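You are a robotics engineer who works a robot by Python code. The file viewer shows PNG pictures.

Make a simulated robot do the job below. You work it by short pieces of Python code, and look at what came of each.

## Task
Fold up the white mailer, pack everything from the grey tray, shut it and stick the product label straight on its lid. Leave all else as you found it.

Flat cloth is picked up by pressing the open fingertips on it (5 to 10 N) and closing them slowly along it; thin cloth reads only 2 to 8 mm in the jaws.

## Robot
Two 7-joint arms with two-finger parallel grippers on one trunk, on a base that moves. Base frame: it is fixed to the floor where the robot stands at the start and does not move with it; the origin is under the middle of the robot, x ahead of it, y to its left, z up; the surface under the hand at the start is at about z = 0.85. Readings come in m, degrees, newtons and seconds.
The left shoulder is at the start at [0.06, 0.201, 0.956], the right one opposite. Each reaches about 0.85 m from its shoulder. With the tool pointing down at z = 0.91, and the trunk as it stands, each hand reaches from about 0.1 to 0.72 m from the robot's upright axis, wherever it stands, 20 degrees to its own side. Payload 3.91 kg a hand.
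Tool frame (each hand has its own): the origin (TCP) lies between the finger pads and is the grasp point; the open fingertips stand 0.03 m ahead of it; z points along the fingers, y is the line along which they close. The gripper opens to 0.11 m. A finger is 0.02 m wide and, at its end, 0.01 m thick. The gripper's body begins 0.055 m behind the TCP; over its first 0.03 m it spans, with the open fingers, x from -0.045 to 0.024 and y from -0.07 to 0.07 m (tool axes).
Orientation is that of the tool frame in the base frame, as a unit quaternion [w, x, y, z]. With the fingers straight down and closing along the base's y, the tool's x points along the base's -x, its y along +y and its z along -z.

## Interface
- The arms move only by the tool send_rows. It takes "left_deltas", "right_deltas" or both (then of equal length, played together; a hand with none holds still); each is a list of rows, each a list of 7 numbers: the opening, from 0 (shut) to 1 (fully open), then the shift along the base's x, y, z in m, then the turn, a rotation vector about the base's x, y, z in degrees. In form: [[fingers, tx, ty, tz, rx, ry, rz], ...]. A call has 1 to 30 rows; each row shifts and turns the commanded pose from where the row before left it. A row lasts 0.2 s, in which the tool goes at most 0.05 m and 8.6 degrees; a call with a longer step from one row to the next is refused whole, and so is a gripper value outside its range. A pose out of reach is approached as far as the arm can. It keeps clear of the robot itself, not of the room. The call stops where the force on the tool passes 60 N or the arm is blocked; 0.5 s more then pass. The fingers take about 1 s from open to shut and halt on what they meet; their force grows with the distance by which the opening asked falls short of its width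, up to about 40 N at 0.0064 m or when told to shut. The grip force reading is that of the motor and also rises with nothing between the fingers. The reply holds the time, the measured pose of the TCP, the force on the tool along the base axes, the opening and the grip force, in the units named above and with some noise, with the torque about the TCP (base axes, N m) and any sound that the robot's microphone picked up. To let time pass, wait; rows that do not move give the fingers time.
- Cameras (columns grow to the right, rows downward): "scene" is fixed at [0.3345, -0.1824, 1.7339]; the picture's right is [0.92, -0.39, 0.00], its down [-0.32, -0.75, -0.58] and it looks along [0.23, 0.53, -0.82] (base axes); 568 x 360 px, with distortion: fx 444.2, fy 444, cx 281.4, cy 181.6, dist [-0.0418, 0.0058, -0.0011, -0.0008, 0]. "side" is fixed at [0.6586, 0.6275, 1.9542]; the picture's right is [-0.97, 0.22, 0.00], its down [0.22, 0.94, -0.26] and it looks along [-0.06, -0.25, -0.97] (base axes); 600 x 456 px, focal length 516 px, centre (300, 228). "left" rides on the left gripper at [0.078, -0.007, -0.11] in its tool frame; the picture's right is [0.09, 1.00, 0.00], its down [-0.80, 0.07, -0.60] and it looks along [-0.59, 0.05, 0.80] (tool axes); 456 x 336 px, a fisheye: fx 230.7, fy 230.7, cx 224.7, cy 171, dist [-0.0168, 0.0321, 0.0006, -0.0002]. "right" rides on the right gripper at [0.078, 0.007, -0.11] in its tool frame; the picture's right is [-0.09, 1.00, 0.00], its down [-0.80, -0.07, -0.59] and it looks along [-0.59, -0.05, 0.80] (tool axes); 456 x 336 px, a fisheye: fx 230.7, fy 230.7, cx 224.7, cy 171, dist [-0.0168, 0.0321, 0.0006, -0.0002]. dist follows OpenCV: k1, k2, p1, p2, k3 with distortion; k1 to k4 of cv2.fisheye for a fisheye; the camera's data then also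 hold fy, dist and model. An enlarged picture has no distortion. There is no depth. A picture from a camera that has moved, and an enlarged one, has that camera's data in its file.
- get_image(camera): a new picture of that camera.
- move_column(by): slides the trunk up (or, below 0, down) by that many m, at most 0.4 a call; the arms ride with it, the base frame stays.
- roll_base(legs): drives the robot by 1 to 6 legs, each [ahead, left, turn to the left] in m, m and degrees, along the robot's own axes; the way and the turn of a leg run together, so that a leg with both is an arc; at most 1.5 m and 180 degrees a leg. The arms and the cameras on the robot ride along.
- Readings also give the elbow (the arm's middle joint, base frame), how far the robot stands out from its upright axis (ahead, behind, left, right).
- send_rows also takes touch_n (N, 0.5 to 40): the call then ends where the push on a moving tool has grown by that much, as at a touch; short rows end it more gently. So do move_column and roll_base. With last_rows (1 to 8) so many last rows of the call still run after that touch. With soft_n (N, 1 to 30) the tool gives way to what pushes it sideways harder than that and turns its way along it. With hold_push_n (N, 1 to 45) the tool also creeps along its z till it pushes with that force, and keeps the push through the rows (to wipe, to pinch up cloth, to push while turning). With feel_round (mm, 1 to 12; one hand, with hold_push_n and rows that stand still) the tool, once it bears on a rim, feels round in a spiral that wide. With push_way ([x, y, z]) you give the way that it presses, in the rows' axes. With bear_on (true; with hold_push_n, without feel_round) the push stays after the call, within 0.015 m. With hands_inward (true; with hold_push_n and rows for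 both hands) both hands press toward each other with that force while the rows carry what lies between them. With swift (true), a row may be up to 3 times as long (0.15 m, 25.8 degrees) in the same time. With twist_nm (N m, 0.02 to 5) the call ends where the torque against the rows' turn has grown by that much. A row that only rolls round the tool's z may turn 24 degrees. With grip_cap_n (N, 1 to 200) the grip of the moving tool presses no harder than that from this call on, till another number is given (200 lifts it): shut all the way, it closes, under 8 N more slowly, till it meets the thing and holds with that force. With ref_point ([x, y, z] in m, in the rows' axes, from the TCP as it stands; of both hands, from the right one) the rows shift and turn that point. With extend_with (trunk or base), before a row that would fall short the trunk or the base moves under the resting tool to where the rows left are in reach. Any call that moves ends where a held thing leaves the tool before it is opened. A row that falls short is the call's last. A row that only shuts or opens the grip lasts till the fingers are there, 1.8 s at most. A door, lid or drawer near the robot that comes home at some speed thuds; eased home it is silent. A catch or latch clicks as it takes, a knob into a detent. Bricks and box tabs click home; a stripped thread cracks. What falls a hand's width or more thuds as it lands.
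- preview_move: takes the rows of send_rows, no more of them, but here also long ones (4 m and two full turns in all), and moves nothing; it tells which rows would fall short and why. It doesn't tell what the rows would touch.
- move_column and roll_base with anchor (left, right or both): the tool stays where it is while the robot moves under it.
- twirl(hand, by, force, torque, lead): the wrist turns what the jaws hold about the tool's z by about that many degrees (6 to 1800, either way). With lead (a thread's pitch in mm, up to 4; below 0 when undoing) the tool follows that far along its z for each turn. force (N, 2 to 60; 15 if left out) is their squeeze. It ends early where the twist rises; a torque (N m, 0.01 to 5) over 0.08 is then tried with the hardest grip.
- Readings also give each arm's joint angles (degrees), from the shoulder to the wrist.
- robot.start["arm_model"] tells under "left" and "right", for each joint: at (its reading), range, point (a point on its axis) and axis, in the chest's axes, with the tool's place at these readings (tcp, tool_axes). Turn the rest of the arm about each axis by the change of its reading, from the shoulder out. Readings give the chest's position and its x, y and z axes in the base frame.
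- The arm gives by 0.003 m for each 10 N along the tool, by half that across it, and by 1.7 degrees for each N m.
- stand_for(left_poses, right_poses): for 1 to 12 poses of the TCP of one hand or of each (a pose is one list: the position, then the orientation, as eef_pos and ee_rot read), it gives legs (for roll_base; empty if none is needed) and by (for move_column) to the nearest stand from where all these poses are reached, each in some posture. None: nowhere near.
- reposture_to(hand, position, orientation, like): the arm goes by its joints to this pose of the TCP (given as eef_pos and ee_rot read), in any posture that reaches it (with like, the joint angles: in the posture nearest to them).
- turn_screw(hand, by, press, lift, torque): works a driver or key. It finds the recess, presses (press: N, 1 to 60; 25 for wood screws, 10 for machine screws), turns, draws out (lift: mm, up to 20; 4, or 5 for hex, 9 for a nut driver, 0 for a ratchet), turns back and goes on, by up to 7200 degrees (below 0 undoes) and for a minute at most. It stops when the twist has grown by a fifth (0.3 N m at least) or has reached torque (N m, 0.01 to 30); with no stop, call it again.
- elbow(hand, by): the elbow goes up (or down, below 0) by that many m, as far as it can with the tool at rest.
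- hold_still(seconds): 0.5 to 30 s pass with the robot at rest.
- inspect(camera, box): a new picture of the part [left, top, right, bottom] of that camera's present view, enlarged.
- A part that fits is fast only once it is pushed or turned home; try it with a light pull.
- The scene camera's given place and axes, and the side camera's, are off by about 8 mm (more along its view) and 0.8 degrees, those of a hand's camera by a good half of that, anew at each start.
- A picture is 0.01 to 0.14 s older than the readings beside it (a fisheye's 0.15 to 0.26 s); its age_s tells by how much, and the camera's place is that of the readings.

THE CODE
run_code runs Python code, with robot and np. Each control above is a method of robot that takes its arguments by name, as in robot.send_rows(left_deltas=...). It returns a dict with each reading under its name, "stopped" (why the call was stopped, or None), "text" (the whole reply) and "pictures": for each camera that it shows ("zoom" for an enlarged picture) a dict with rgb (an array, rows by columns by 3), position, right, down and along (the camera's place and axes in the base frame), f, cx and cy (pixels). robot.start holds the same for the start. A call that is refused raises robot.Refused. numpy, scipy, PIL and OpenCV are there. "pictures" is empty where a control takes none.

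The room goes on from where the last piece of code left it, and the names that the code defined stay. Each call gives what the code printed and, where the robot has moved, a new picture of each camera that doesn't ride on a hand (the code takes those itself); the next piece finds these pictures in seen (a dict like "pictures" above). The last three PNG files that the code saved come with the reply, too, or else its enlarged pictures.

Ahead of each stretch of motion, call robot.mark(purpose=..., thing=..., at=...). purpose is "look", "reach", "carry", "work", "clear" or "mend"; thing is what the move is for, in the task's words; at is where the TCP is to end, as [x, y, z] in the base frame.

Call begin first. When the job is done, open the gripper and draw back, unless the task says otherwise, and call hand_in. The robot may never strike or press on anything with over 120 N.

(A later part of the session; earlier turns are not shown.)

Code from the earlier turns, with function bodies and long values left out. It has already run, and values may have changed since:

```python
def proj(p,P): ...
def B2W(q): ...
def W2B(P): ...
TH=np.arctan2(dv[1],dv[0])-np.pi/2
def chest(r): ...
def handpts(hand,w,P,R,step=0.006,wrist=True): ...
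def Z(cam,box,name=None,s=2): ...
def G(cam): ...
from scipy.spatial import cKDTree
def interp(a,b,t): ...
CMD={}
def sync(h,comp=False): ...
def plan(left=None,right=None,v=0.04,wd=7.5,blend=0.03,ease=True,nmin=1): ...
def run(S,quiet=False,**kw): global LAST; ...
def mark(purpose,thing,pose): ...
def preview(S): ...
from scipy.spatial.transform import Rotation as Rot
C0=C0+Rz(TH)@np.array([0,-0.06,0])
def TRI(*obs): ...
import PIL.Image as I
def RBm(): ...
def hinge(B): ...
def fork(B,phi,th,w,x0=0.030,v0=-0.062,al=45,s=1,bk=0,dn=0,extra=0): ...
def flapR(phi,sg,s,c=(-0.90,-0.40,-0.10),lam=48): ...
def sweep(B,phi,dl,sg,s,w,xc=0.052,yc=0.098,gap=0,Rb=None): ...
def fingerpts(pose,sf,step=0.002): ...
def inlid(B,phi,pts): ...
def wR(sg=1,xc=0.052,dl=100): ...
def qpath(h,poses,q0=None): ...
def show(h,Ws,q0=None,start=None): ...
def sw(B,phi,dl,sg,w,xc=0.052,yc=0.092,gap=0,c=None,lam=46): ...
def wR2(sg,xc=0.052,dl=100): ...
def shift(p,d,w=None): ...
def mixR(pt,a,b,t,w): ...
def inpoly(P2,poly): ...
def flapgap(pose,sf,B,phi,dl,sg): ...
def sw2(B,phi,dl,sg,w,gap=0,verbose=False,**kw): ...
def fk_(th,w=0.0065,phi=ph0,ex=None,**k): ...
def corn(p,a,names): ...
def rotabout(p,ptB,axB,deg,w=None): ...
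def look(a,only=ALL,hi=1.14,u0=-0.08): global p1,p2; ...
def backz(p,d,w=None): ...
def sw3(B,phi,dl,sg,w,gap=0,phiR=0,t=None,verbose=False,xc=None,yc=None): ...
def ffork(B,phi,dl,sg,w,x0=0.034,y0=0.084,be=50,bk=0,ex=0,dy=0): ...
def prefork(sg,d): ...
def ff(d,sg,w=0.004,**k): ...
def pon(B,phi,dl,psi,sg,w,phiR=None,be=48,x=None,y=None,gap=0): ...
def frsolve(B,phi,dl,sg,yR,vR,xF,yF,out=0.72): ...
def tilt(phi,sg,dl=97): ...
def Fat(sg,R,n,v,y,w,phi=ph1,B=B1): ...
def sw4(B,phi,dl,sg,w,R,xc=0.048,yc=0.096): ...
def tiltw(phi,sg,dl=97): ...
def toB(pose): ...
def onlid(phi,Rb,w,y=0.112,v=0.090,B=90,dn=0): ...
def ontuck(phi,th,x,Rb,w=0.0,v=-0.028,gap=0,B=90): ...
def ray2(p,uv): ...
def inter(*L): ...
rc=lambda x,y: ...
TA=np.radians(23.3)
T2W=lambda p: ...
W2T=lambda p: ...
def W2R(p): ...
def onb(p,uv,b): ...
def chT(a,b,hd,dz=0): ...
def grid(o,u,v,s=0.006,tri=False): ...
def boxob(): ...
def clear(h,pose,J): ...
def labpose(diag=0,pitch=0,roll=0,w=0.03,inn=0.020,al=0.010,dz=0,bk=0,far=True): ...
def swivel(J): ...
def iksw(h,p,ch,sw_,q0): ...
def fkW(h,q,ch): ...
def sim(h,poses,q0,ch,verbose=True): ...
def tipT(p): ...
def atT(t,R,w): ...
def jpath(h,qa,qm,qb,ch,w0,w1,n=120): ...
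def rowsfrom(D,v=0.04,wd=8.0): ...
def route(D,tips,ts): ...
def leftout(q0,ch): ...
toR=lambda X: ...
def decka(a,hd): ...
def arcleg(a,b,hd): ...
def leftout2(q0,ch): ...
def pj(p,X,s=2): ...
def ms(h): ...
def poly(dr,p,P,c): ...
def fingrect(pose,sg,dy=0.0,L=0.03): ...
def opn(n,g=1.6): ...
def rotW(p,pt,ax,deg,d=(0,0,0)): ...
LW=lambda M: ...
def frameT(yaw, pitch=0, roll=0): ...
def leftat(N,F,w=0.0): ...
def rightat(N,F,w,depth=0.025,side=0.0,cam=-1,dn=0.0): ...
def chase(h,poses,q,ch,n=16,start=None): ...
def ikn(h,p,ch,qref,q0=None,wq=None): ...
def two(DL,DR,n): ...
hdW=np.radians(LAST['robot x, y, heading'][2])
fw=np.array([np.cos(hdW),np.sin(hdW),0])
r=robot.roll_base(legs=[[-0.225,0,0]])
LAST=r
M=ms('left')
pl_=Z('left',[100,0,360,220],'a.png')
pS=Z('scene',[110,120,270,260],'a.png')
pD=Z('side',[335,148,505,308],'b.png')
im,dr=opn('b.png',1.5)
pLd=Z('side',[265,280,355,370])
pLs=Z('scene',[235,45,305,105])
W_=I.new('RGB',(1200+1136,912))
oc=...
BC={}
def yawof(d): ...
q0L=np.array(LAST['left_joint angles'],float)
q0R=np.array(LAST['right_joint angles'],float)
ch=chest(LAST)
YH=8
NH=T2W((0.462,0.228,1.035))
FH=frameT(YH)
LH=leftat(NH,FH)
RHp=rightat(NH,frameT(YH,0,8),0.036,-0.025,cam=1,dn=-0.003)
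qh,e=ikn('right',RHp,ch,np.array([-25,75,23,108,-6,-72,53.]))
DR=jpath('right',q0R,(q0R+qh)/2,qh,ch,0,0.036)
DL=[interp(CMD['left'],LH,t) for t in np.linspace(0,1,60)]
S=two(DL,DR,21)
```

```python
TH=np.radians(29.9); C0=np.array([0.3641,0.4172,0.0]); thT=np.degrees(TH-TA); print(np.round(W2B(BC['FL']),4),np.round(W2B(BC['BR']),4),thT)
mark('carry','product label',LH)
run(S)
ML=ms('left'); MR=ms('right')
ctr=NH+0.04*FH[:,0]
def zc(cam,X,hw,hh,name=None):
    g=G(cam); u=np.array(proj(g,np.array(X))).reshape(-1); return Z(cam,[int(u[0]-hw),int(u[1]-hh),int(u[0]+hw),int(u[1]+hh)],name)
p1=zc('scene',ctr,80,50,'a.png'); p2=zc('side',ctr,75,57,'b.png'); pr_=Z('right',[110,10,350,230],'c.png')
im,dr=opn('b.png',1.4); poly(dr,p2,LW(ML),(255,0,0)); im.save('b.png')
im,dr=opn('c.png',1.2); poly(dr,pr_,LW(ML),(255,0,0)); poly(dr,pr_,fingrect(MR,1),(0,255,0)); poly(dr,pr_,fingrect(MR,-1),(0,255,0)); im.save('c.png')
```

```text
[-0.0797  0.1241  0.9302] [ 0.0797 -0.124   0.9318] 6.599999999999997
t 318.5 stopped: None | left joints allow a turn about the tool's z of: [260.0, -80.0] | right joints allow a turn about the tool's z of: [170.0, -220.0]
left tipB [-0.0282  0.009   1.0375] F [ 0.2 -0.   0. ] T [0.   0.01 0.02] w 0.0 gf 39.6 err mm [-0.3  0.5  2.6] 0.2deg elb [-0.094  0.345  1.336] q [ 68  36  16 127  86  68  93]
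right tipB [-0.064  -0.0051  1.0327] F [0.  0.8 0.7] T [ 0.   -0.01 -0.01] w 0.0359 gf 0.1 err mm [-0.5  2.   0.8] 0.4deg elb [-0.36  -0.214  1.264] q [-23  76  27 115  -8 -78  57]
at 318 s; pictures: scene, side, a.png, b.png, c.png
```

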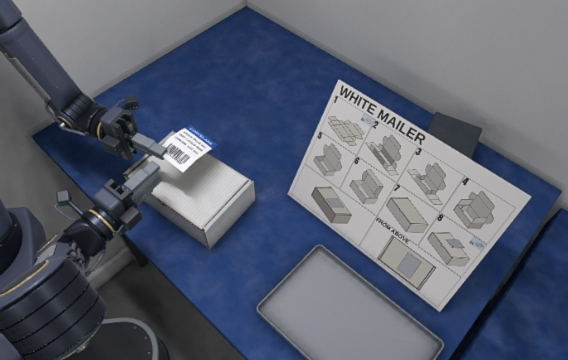

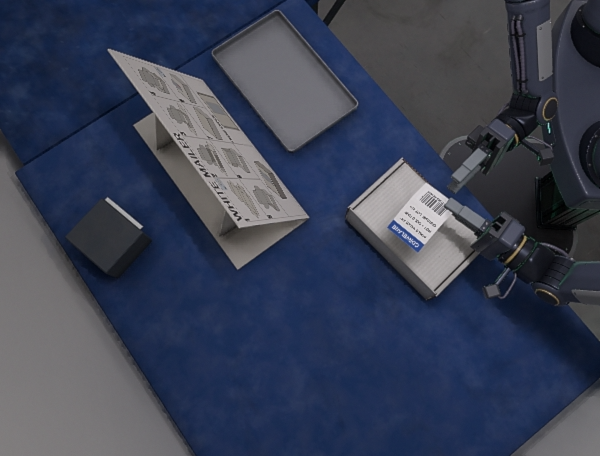

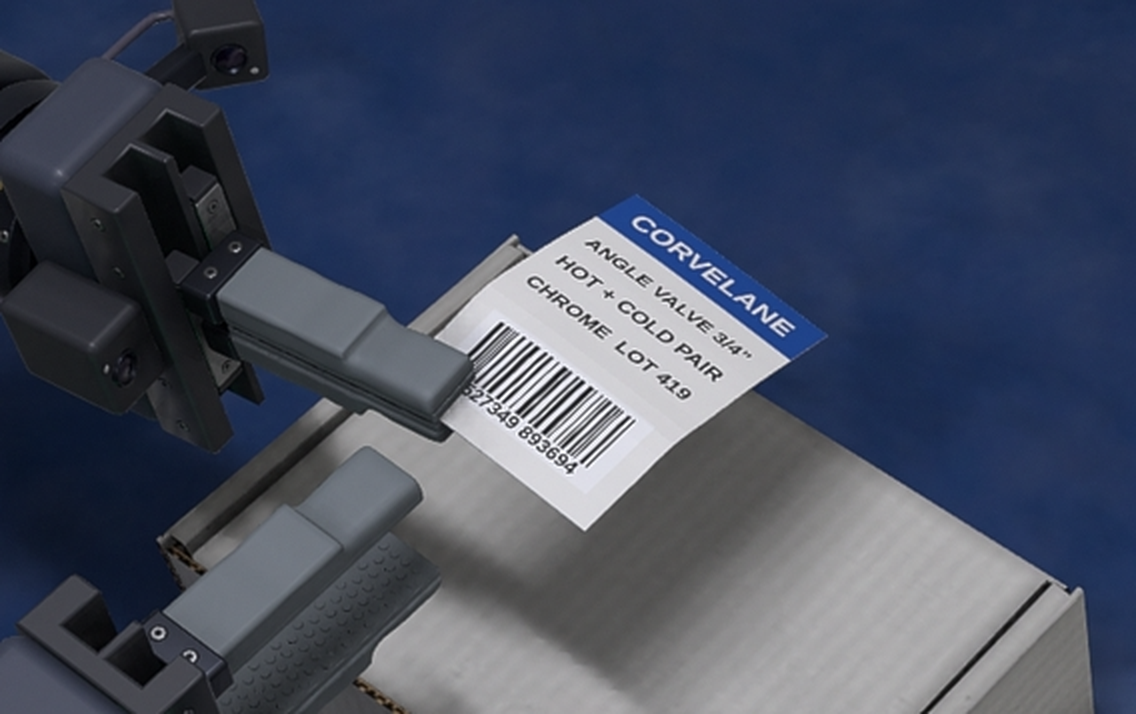

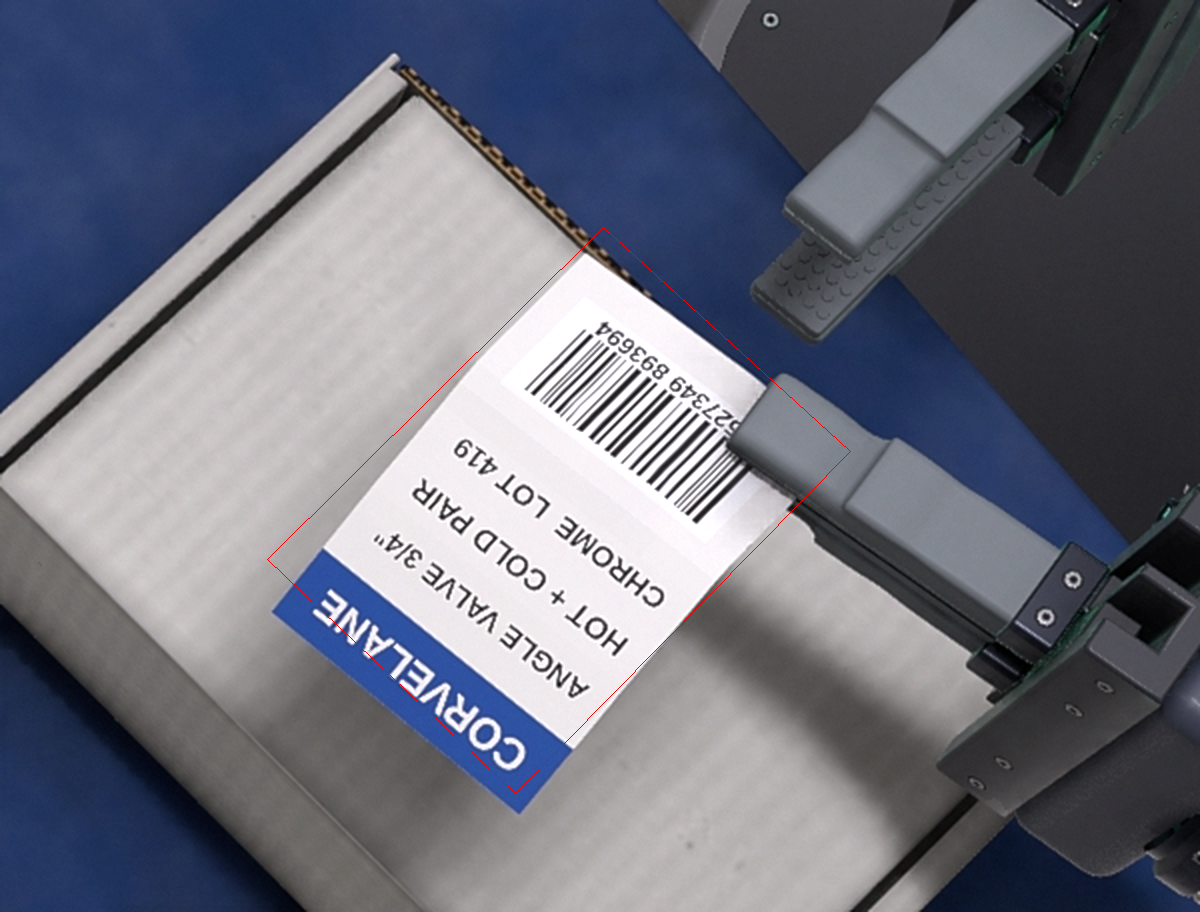

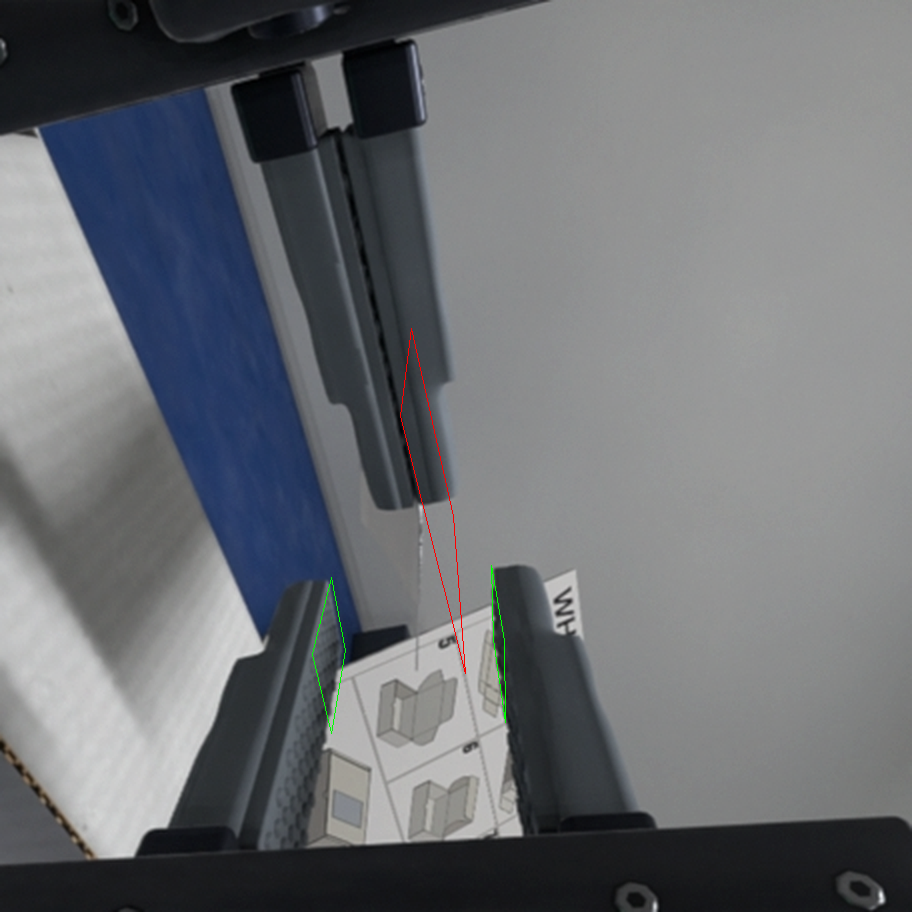

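```python
ob={'NR':((585,530),(584,253)),'FR':((828,336),(271,610)),'FL':((636,194),(521,814)),'HR':((790,361),(323,549)),'HL':((596,217),(573,749)),
    'bNR':((583,492),(589,296)),'barFR':((636,417),(526,388)),'barFL':((500,322),(698,523)),'barNR':((589,466),(582,331))}
CO={}
for k,(a,b) in ob.items():
    X,res=TRI((p1,a),(p2,b)); CO[k]=X; print(k,np.round((X-NH)@FH,4),round(res,4))
wv=CO['FL']-CO['FR']; print('far edge',np.round(wv@FH,4),np.linalg.norm(wv)); wv2=CO['barFL']-CO['barFR']; print('bar',np.round(wv2@FH/np.linalg.norm(wv2),3))
wv/=np.linalg.norm(wv); lv=CO['barFR']-CO['NR']; lv-=wv*(lv@wv); lv/=np.linalg.norm(lv); print('w',np.round(wv@FH,3),'l',np.round(lv@FH,3))
FT=np.stack([lv,wv,np.cross(lv,wv)],1); NT=CO['NR']+0.0381*wv; print('NT',np.round((NT-NH)@FH,4))
for nm,M_ in (('L',ML),('R',MR)):
    print(nm,[np.round((x-NT)@FT,4).tolist() for x in fingrect((M_[0],M_[1],0),1)])
im,dr=opn('a.png',1.0)
for M_ in (ML,MR):
    for sg_ in (1,-1): poly(dr,p1,fingrect(M_,sg_,0.0),(0,255,0))
im.save('a.png')
im,dr=opn('b.png',1.0)
for M_ in (ML,MR):
    for sg_ in (1,-1): poly(dr,p2,fingrect(M_,sg_,0.0),(0,255,0))
im.save('b.png')
```

```text
NR [ 0.0018 -0.0373 -0.0105] 0.0001
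FR [ 0.1101 -0.0314 -0.0362] 0.0001
FL [ 0.1099  0.0429 -0.0193] 0.0002
HR [ 0.0924 -0.0325 -0.0297] 0.0
HL [ 0.0921  0.0411 -0.0124] 0.0001
bNR [ 0.0101 -0.0293 -0.0079] 0.0001
barFR [ 0.0381 -0.0245 -0.0063] 0.0001
barFL [0.0374 0.0254 0.0023] 0.0
barNR [ 0.0178 -0.0247 -0.0076] 0.0
far edge [-0.0002  0.0743  0.017 ] 0.07617690216995765
bar [-0.014  0.985  0.171]
w [-0.003  0.975  0.223] l [ 0.999 -0.004  0.034]
NT [ 0.0016 -0.0002 -0.002 ]
L [[-0.0008, 0.0152, 0.0012], [0.019, 0.0175, -0.0001], [0.0153, 0.0467, -0.0056], [-0.0046, 0.0444, -0.0044]]
R [[-0.0272, -0.0075, 0.0009], [-0.0271, 0.0124, -0.0007], [-0.057, 0.0127, 0.0004], [-0.0571, -0.0073, 0.002]]
at 318 s; pictures: a.png, b.png
```

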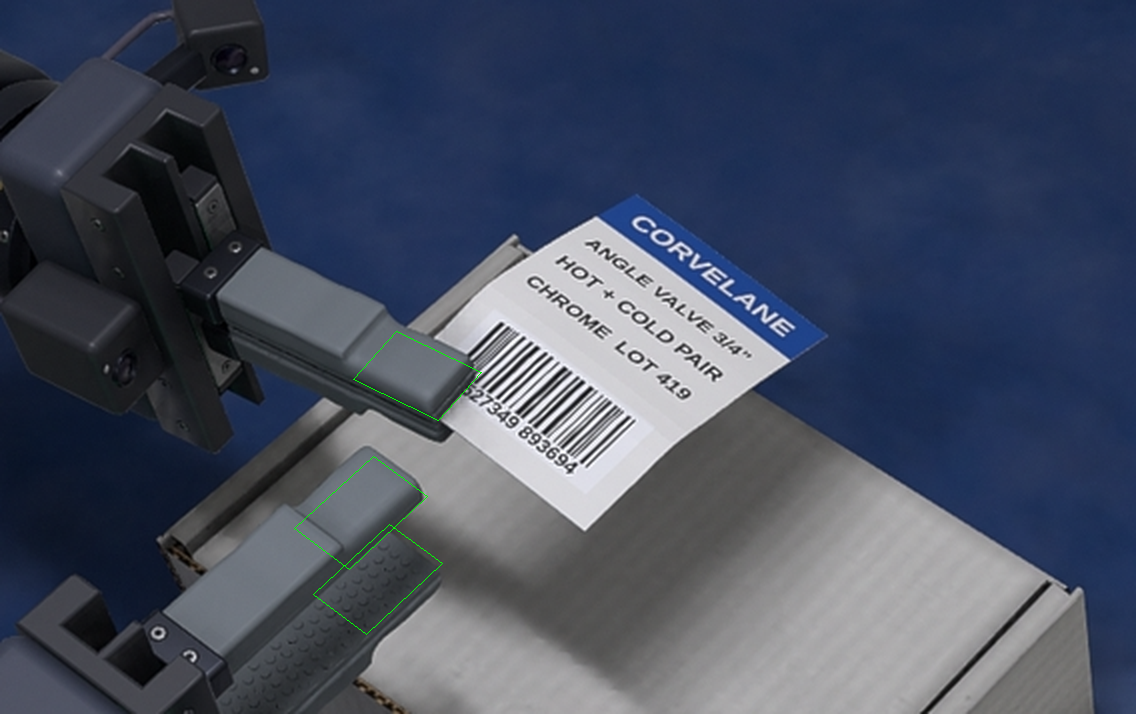

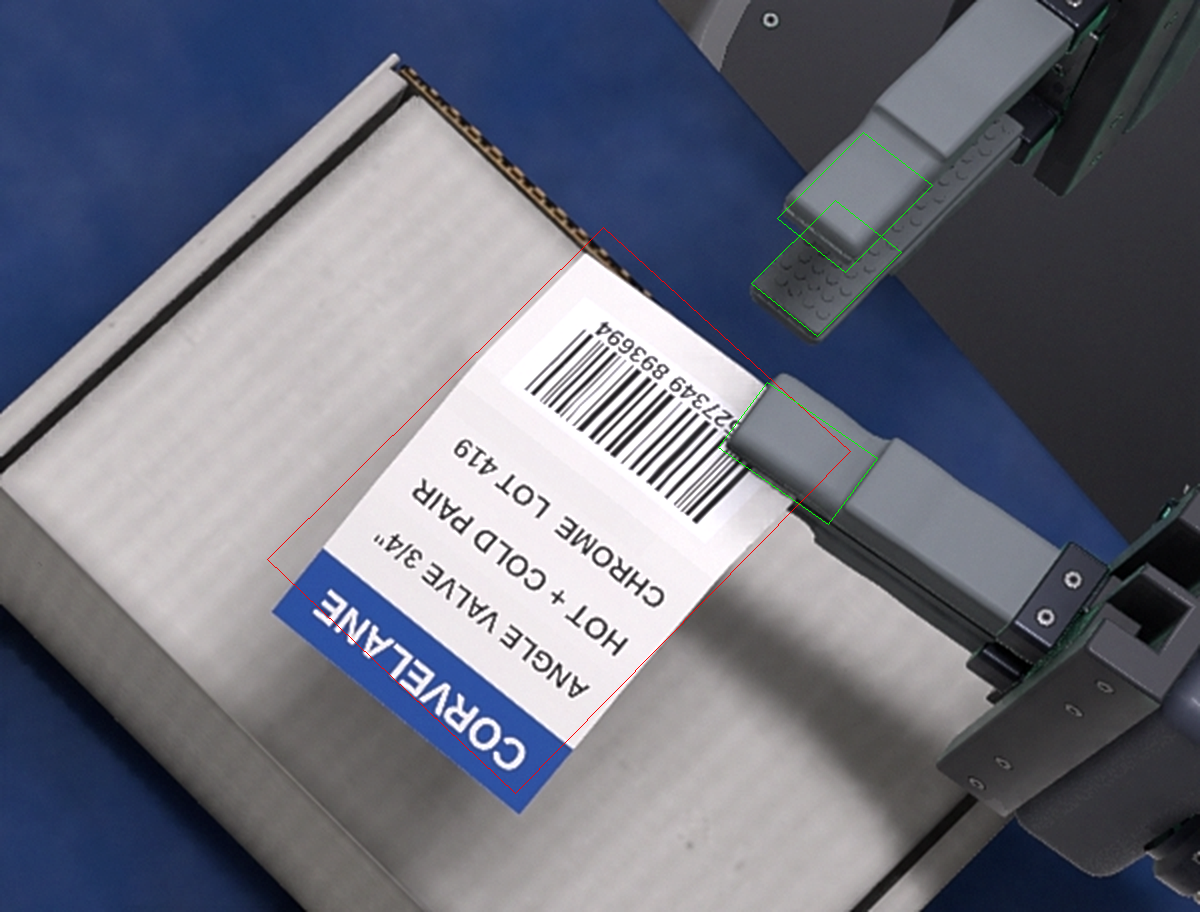

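```python
FT2=frameT(YH-0.2,-1,10)
RG=rightat(NT,FT2,0.02,0.024,side=-0.0028,cam=1)
RG1=rightat(NT,FT2,0.034,-0.008,side=-0.0035,cam=1)
mark('reach','product label',RG)
S=plan(right=[RG1,RG],v=0.018); S['right']=list(S['right'])+[RG,(RG[0],RG[1],0.0),(RG[0],RG[1],0.0)]
run(S)
ML=ms('left'); MR=ms('right')
p1=zc('scene',ctr,64,40,'a.png'); p2=zc('side',ctr,60,45,'b.png'); pr_=Z('right',[110,10,350,230],'c.png')
im,dr=opn('b.png',1.3); im.save('b.png')
```

```text
t 320.6 stopped: None | right joints allow a turn about the tool's z of: [170.0, -220.0]
right tipB [-0.0114 -0.007   1.0335] F [-0.8  0.   2.6] T [0.01 0.2  0.05] w 0.0001 gf 39.6 err mm [1.4 2.2 0.7] 0.3deg elb [-0.351 -0.208  1.252] q [-24  78  27 104  -9 -70  59]
at 321 s; pictures: scene, side, a.png, c.png, b.png
```

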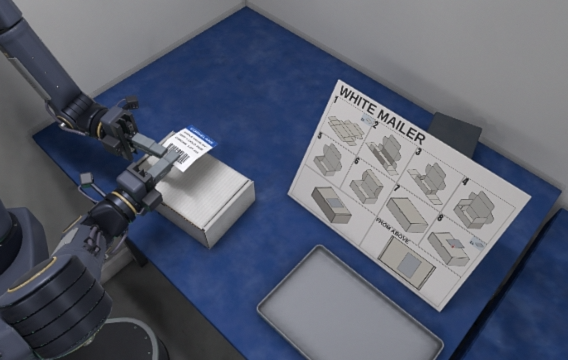

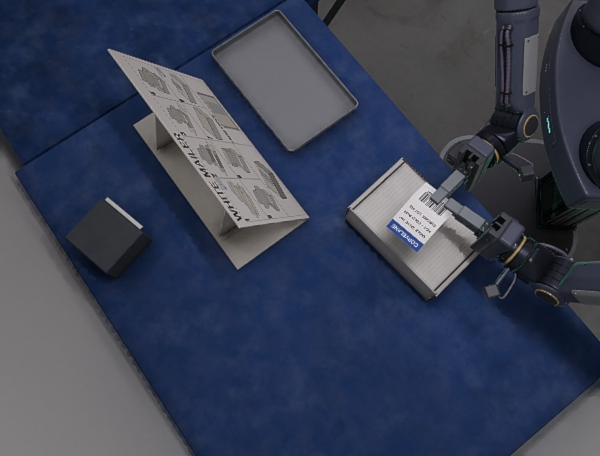

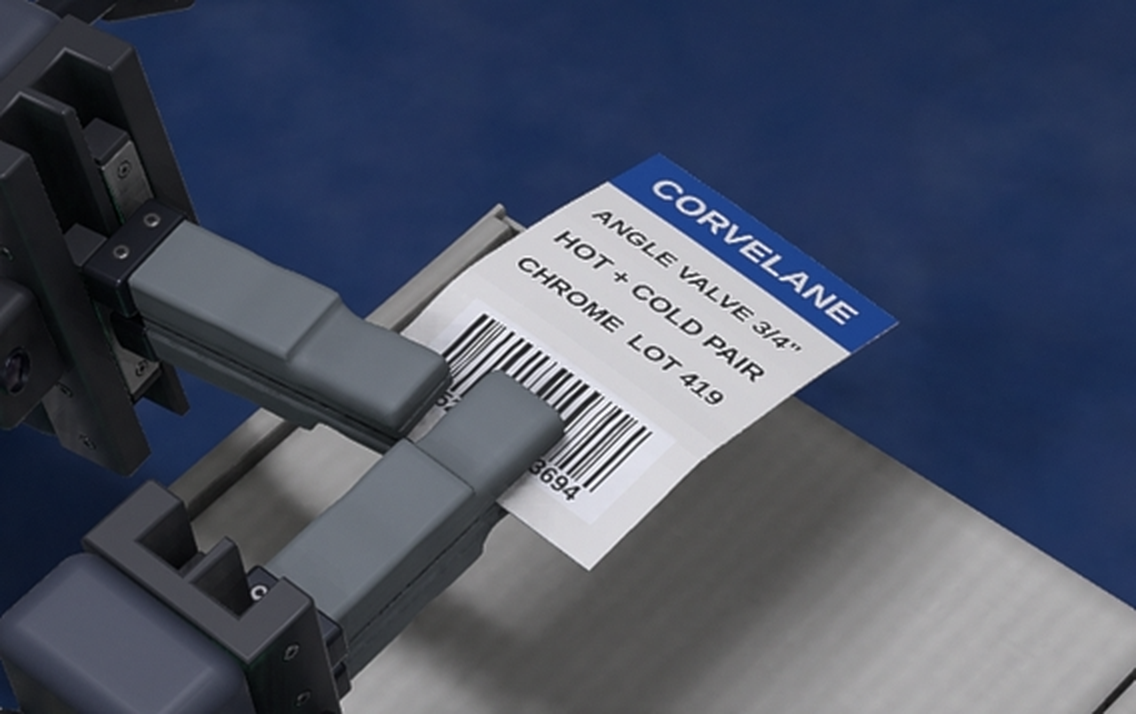

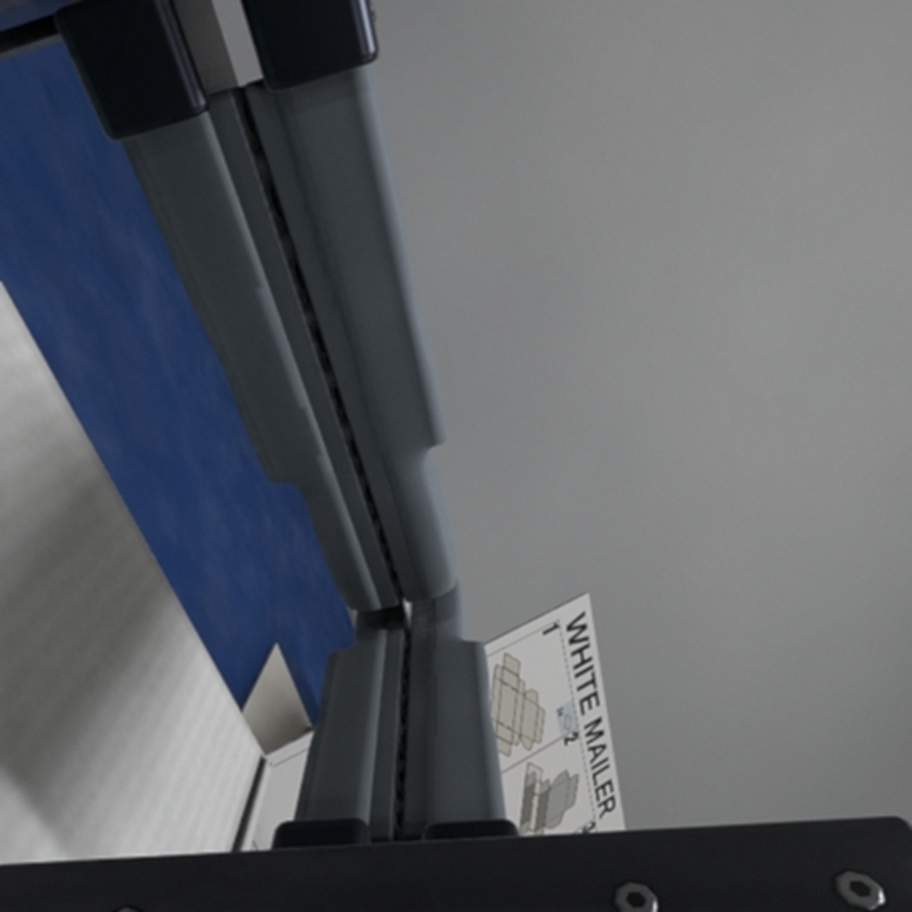

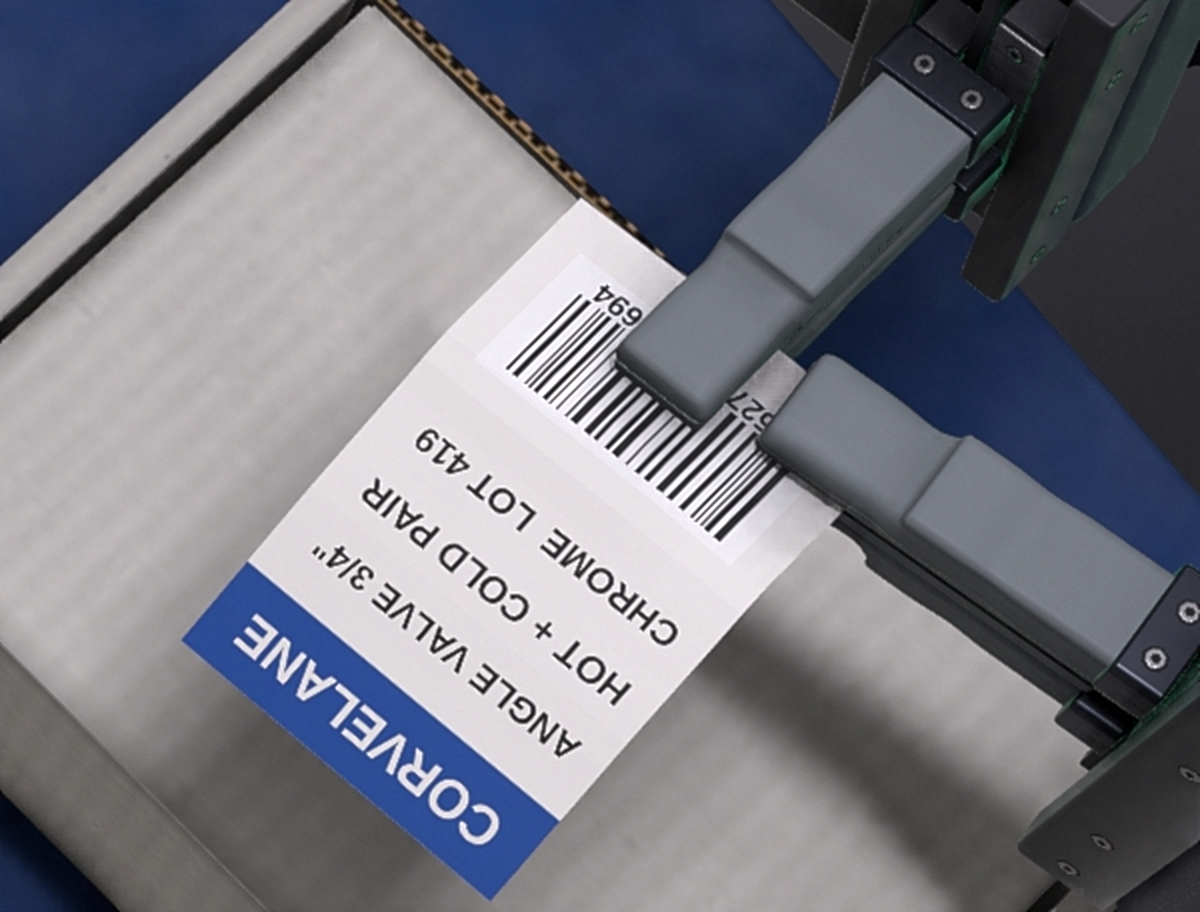

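```python
cL=CMD['left']; Lo=(cL[0]+np.array([0,0,0.0]),cL[1],0.026)
mark('clear','product label',Lo)
run({'left':[Lo,Lo,Lo]})
p1=zc('scene',ctr,64,40,'a.png'); p2=zc('side',ctr,60,45,'b.png'); pl_=Z('left',[100,0,360,220],'c.png')
im,dr=opn('b.png',1.3); im.save('b.png')
```

```text
t 321.8 stopped: None | left joints allow a turn about the tool's z of: [260.0, -80.0]
left tipB [-0.0277  0.0099  1.0369] F [ 1.4 -0.7  0. ] T [0.01 0.03 0.01] w 0.026 gf 0.0 err mm [0.2 1.4 2. ] 0.3deg elb [-0.09   0.346  1.338] q [ 68  36  16 127  86  68  93]
at 322 s; pictures: scene, side, a.png, c.png, b.png
```

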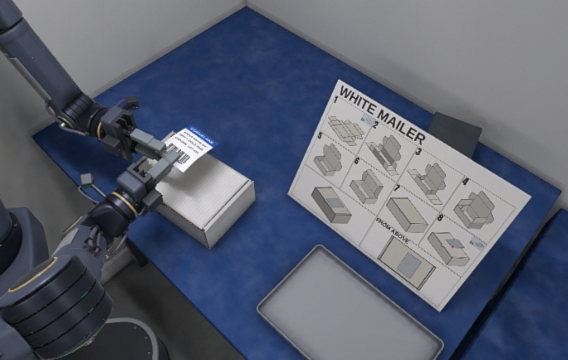

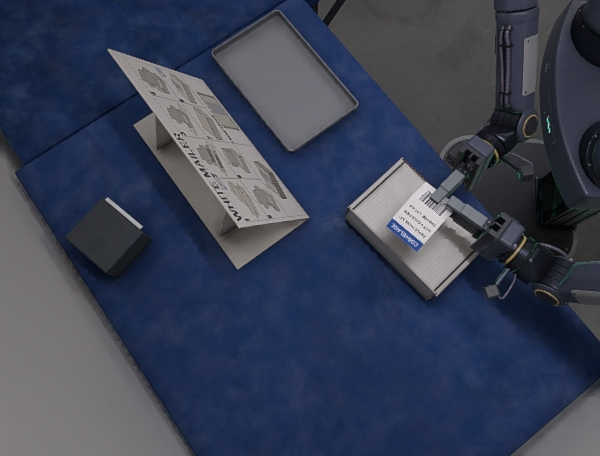

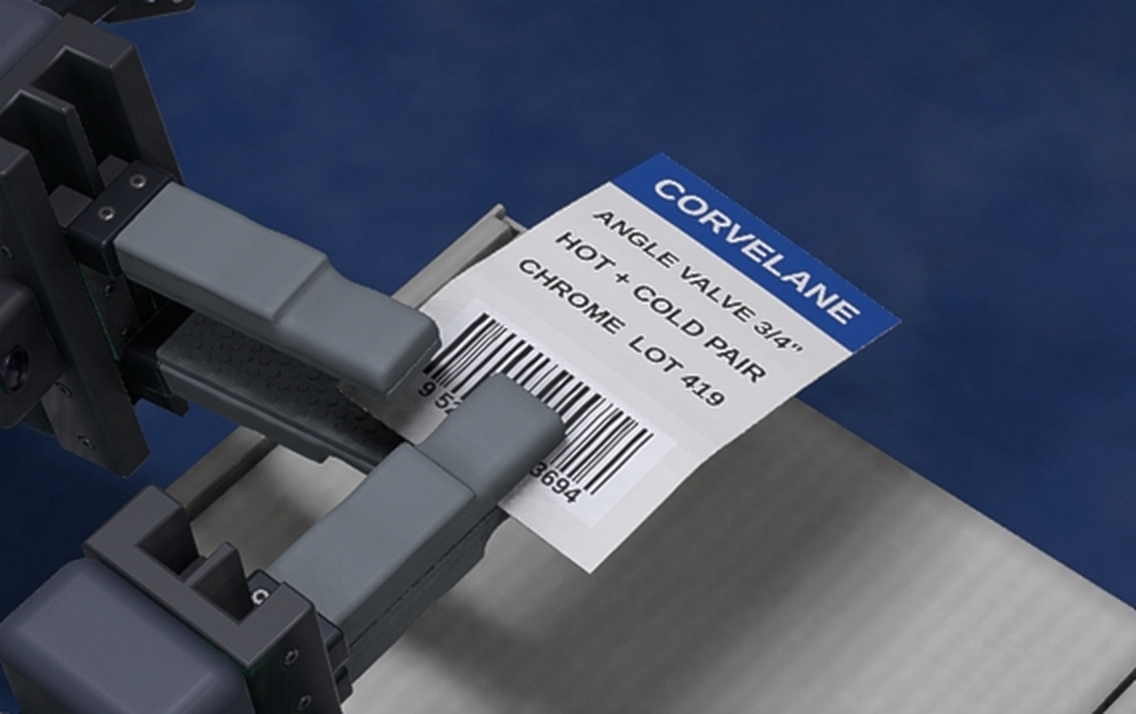

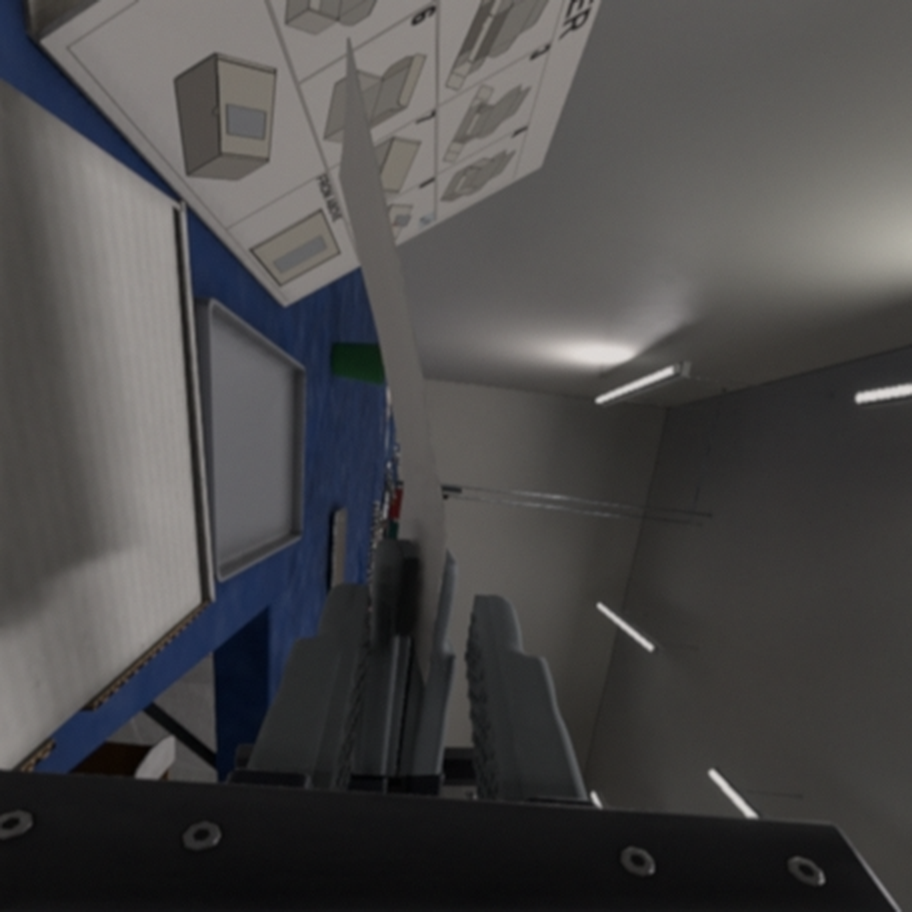

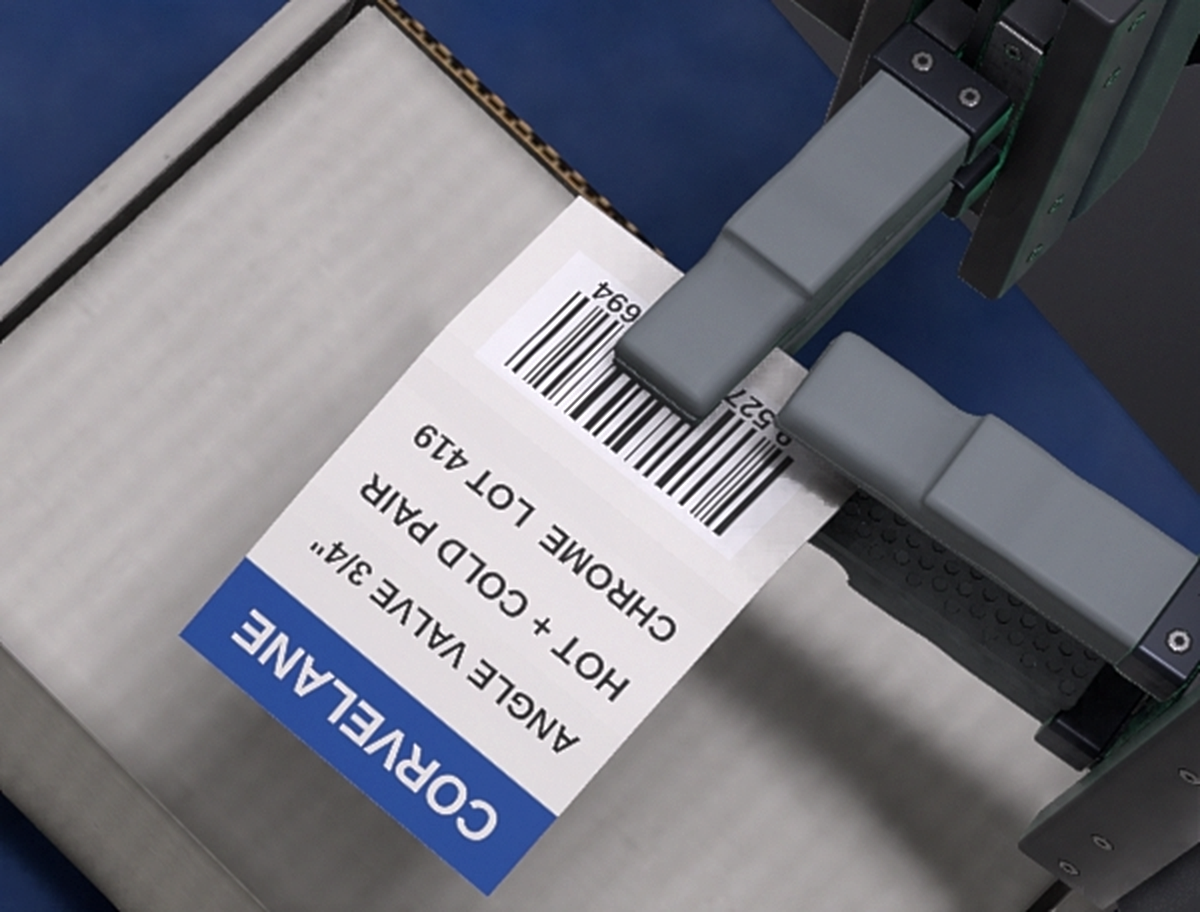

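```python
MR=ms('right')
ob={'NR':((588,574),(580,195)),'FR':((902,322),(178,635)),'FL':((663,152),(489,896)),'HR':((852,354),(245,558)),'HL':((611,182),(557,816)),'barFR':((652,431),(505,366)),'barFL':((482,313),(718,534))}
CO={}
for k,(a,b) in ob.items():
    X,res=TRI((p1,a),(p2,b)); CO[k]=X; print(k,np.round((X-MR[0])@MR[1],4),round(res,4))
wv=(CO['FL']-CO['FR']); wv/=np.linalg.norm(wv); print('w in tool',np.round(wv@MR[1],4))
ZL=0.9297
def lay(h,pitch,du=0.0,dv=0.0,dyaw=0.0,droll=0.0,w=0.0):
    # right fingertips at lid-frame place; h = pinch plane above lid
    F=frameT(thT+dyaw,pitch,droll); z=F[:,0]; x=F[:,1]; R=np.stack([x,np.cross(z,x),z],1)
    return (B2W([-0.0572+0.0255+du,-0.0195+dv,ZL+h])-0.03*z,R,w)
def press(u,v,h,w,lean=0.0):
    Rb=RBm(); z=np.array([np.sin(np.radians(lean)),0,-np.cos(np.radians(lean))]); y=np.array([0,-1.0,0]); R=Rb@np.stack([np.cross(y,z),y,z],1)
    return (B2W([u,v,ZL+h])-0.03*R[:,2],R,w)
print(np.round(RBm(),3))
q0L=np.array(LAST['left_joint angles'],float); q0R=np.array(LAST['right_joint angles'],float); ch=chest(LAST)
cL=CMD['left']; Lb=(cL[0]-0.04*cL[1][:,2],cL[1],0.026)
Lv=press(0.03,0.085,0.09,0.02); Lh=interp(Lb,Lv,0.6)
print(chase('left',[Lb,Lh,Lv,press(0.04,-0.0195,0,0.02),press(-0.05,-0.0195,0,0.02)],q0L,ch)[0])
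print(chase('right',[lay(0.045,3),lay(0.012,15),lay(0.02,15,-0.06)],q0R,ch)[0])
```

```text
NR [-0.0385 -0.      0.0039] 0.0001
FR [-0.0384 -0.0248  0.1133] 0.0001
FL [ 0.0374 -0.0243  0.113 ] 0.0005
HR [-0.0381 -0.018   0.0954] 0.0001
HL [ 0.0373 -0.0175  0.095 ] 0.0002
barFR [-0.0249  0.0011  0.0407] 0.0001
barFL [0.0253 0.0008 0.0398] 0.0003
w in tool [ 1.      0.0063 -0.004 ]
[[ 0.867 -0.498  0.   ]
 [ 0.498  0.867  0.   ]
 [ 0.     0.     1.   ]]
[([73, 34, 13, 127, 79, 73, 95], 0.0), ([45, 9, 7, 118, 31, 36, 164], 0.0), ([-35, 45, -84, 103, 35, 60, 171], 0.0), ([-31, 72, -82, 93, 61, 65, 171], 0.0), ([-46, 71, -82, 110, 64, 60, 170], 0.0001)]
[([-25, 82, 21, 105, -9, -74, 53], 0.0), ([-26, 80, 21, 104, 0, -63, 50], 0.0), ([-24, 77, 21, 117, -1, -72, 51], 0.0)]
at 322 s; pictures: none, as the robot has not moved
```

```python
def press(u,v,h,w=0.0,pit=55,yaw=20,roll=0):
    # left hand from the left; lowest fingertip edge at (u,v), h above the lid
    p=np.radians(pit); z=np.array([0,-np.cos(p),-np.sin(p)]); x=np.array([1.0,0,0]); R=np.stack([x,np.cross(z,x),z],1)
    R=RBm()@Rot.from_rotvec([0,0,np.radians(yaw)]).as_matrix()@R@Rot.from_rotvec([0,0,np.radians(roll)]).as_matrix()
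    return (B2W([u,v,ZL+h])-0.03*R[:,2]+(w/2+0.009)*R[:,1],R,w)
for pit,yaw in [(45,7),(55,7),(55,30),(55,50),(55,70),(65,50),(55,90),(90,90)]:
    Lv=press(0.03,0.07,0.07,0,pit,yaw)
    o=chase('left',[Lb,Lv,press(0.04,-0.0195,0,0,pit,yaw),press(-0.048,-0.0195,0,0,pit,yaw),press(-0.048,-0.047,0,0,pit,yaw),press(0.048,-0.047,0,0,pit,yaw),press(0.048,0.008,0,0,pit,yaw)],q0L,ch)[0]
    print(pit,yaw,round(np.degrees(Rot.from_matrix(Lv[1]@Lb[1].T).magnitude())),[x[0] for x in (o[1],o[2],o[4],o[5])],max(x[1] for x in o))
```

```text
45 7 43 [[51, 16, 6, 115, 50, 40, 145], [45, 33, 14, 111, 60, 22, 138], [49, 33, 27, 127, 113, 11, 88], [76, 58, 66, 108, 113, -25, 69]] 0.0001
55 7 53 [[41, 14, 3, 114, 32, 35, 166], [34, 31, 7, 109, 36, 20, 168], [35, 29, 19, 124, 45, 4, 164], [27, 34, 2, 105, 37, 20, 170]] 0.0001
55 30 57 [[17, 11, -20, 123, 51, 19, 171], [21, 29, -3, 117, 108, 6, 121], [-13, 32, -29, 130, 145, 18, 100], [22, 32, 2, 114, 118, 2, 112]] 0.0002
55 50 66 [[17, 9, -12, 129, 140, -1, 103], [-10, 35, -34, 121, 154, 13, 106], [-37, 43, -48, 132, 163, 20, 116], [-15, 38, -37, 117, 148, 11, 117]] 0.0001
55 70 79 [[-40, 23, -68, 130, 163, 4, 111], [-32, 47, -53, 121, 163, 11, 131], [-53, 56, -59, 129, 163, 12, 148], [-33, 50, -53, 116, 153, 7, 144]] 0.0001
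65 50 74 [[-38, 67, -103, 122, 89, 65, 171], [-34, 57, -71, 114, 90, 34, 171], [-33, 38, -44, 125, 108, 3, 167], [9, 33, -5, 109, 119, -15, 137]] 0.0002
55 90 95 [[-49, 38, -75, 128, 163, -3, 140], [-41, 56, -60, 116, 163, -2, 158], [-57, 61, -60, 123, 163, -5, 171], [-40, 57, -57, 111, 158, -6, 164]] 0.0001
90 90 114 [[-17, 100, -130, 101, 90, 112, 171], [-27, 99, -112, 92, 90, 94, 171], [-42, 105, -110, 104, 90, 95, 171], [-27, 99, -112, 86, 90, 94, 171]] 0.0004
at 322 s; pictures: none, as the robot has not moved
```

```python
PIT,YAW=39,0
Lv=press(0.036,0.065,0.05,0,PIT,YAW)
o=chase('left',[Lb,Lv,press(0.04,-0.0195,0,0,PIT,YAW),press(-0.048,-0.0195,0,0,PIT,YAW),press(-0.048,-0.047,0,0,PIT,YAW),press(0.048,-0.047,0,0,PIT,YAW),press(0.048,0.008,0,0,PIT,YAW),press(-0.048,0.008,0,0,PIT,YAW)],q0L,ch)[0]
for x in o: print(x)
def gap(pL,pR): return cKDTree(handpts('left',pL[2],pL[0],pL[1],0.005,True)).query(handpts('right',pR[2],pR[0],pR[1],0.005,True))[0].min()
hp=handpts('left',0,*press(0.04,-0.0195,0,0,PIT,YAW)[:2],0.003,True); hb=np.array([W2B(x) for x in hp]); 
for lo,hi in ((-0.03,-0.01),(-0.01,0.02),(0.02,0.06),(0.06,0.13)):
    m=(hb[:,1]>lo)&(hb[:,1]<=hi); print(lo,hi,round(hb[m,2].min()-ZL,4))
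for u_ in (0.04,0.02,0.0,-0.01): print(u_,round(gap(press(u_,-0.0195,0,0,PIT,YAW),lay(0.012,15)),4))
print('out',round(gap(press(-0.048,-0.0195,0,0,PIT,YAW),lay(0.02,15,-0.06,w=0.012)),4),round(gap(press(-0.048,0.008,0,0,PIT,YAW),lay(0.02,15,-0.06,w=0.012)),4))
HOV=lay(0.040,2,du=0.0045,dyaw=-0.2,droll=-0.3)
SL=plan(left=[Lb,Lv],v=0.02,wd=5,blend=0.015)['left']; print(len(SL))
SR=[CMD['right']]*2+list(plan(right=[HOV],v=0.012,wd=3,nmin=len(SL)-2)['right']); print(len(SR))
n=max(len(SL),len(SR)); SL=list(SL)+[SL[-1]]*(n-len(SL)); SR=SR+[SR[-1]]*(n-len(SR))
SL=[(p[0],p[1],0.026 if i<4 else p[2]) for i,p in enumerate(SL)]
for a,b in zip(SL,SR): print(np.round(W2B(a[0]+0.03*a[1][:,2]),3),round(a[2],3),np.round(W2B(b[0]+0.03*b[1][:,2]),3),round(gap(a,b),3))
```

```text
([73, 34, 13, 127, 79, 73, 95], 0.0)
([53, 24, 5, 110, 52, 48, 135], 0.0)
([46, 36, 10, 107, 60, 34, 131], 0.0001)
([53, 33, 20, 125, 79, 25, 109], 0.0001)
([50, 35, 23, 124, 84, 21, 106], 0.0)
([43, 38, 10, 105, 61, 32, 134], 0.0001)
([49, 35, 8, 106, 58, 38, 131], 0.0)
([55, 30, 16, 126, 75, 29, 110], 0.0001)
-0.03 -0.01 -0.0008
-0.01 0.02 0.0071
0.02 0.06 0.0241
0.06 0.13 0.0216
0.04 0.0581
0.02 0.0381
0.0 0.0182
-0.01 0.0083
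out 0.0286 0.0343
11
12
[-0.029  0.018  1.035] 0.026 [-0.013 -0.009  1.033] 0.013
[-0.032  0.036  1.036] 0.026 [-0.013 -0.009  1.033] 0.031
[-0.027  0.047  1.031] 0.026 [-0.014 -0.01   1.029] 0.044
[-0.018  0.049  1.025] 0.026 [-0.015 -0.011  1.022] 0.049
[-0.01   0.051  1.019] 0.017 [-0.017 -0.012  1.015] 0.049
[-0.002  0.052  1.013] 0.014 [-0.018 -0.013  1.008] 0.051
[0.007 0.053 1.007] 0.011 [-0.02  -0.014  1.001] 0.055
[0.015 0.055 1.001] 0.008 [-0.022 -0.015  0.994] 0.061
[0.023 0.056 0.995] 0.005 [-0.023 -0.017  0.987] 0.068
[0.032 0.058 0.99 ] 0.002 [-0.025 -0.018  0.98 ] 0.076
[0.036 0.059 0.987] 0.0 [-0.026 -0.019  0.973] 0.082
[0.036 0.059 0.987] 0.0 [-0.027 -0.019  0.97 ] 0.083
at 322 s; pictures: none, as the robot has not moved
```

```python
mark('carry','product label',HOV)
run({'left':SL,'right':SR})
TG=np.array([B2W([u_,v_,ZL]) for u_,v_ in ((-0.0572,0.0186),(-0.0572,-0.0576),(0.0572,-0.0576),(0.0572,0.0186))])
ctr=B2W([0,-0.0195,0.945])
p1=zc('scene',ctr,56,35,'a.png'); p2=zc('side',ctr,60,45,'b.png'); pr_=Z('right',[110,10,350,230],'c.png')
im,dr=opn('b.png',1.3); poly(dr,p2,TG,(255,0,0)); im.save('b.png')
im,dr=opn('a.png',1.1); poly(dr,p1,TG,(255,0,0)); im.save('a.png')
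```

```text
t 325.4 stopped: None | left joints allow a turn about the tool's z of: [360.0, -40.0] | right joints allow a turn about the tool's z of: [170.0, -180.0]
left tipB [0.0358 0.0605 0.9877] F [ 0.4  0.2 -0.2] T [-0.02 -0.01  0.02] w 0.0001 gf 31.2 err mm [-0.2  1.3  0.8] 0.5deg elb [-0.131  0.302  1.396] q [ 53  24   4 110  53  48 134]
right tipB [-0.0284 -0.0171  0.9705] F [-0.3 -0.3 -0.3] T [0.   0.02 0.  ] w 0.0001 gf 39.9 err mm [-1.1  2.4  0.9] 0.2deg elb [-0.339 -0.196  1.224] q [-25  84  21 103 -10 -75  53]
at 325 s; pictures: scene, side, c.png, b.png, a.png
```

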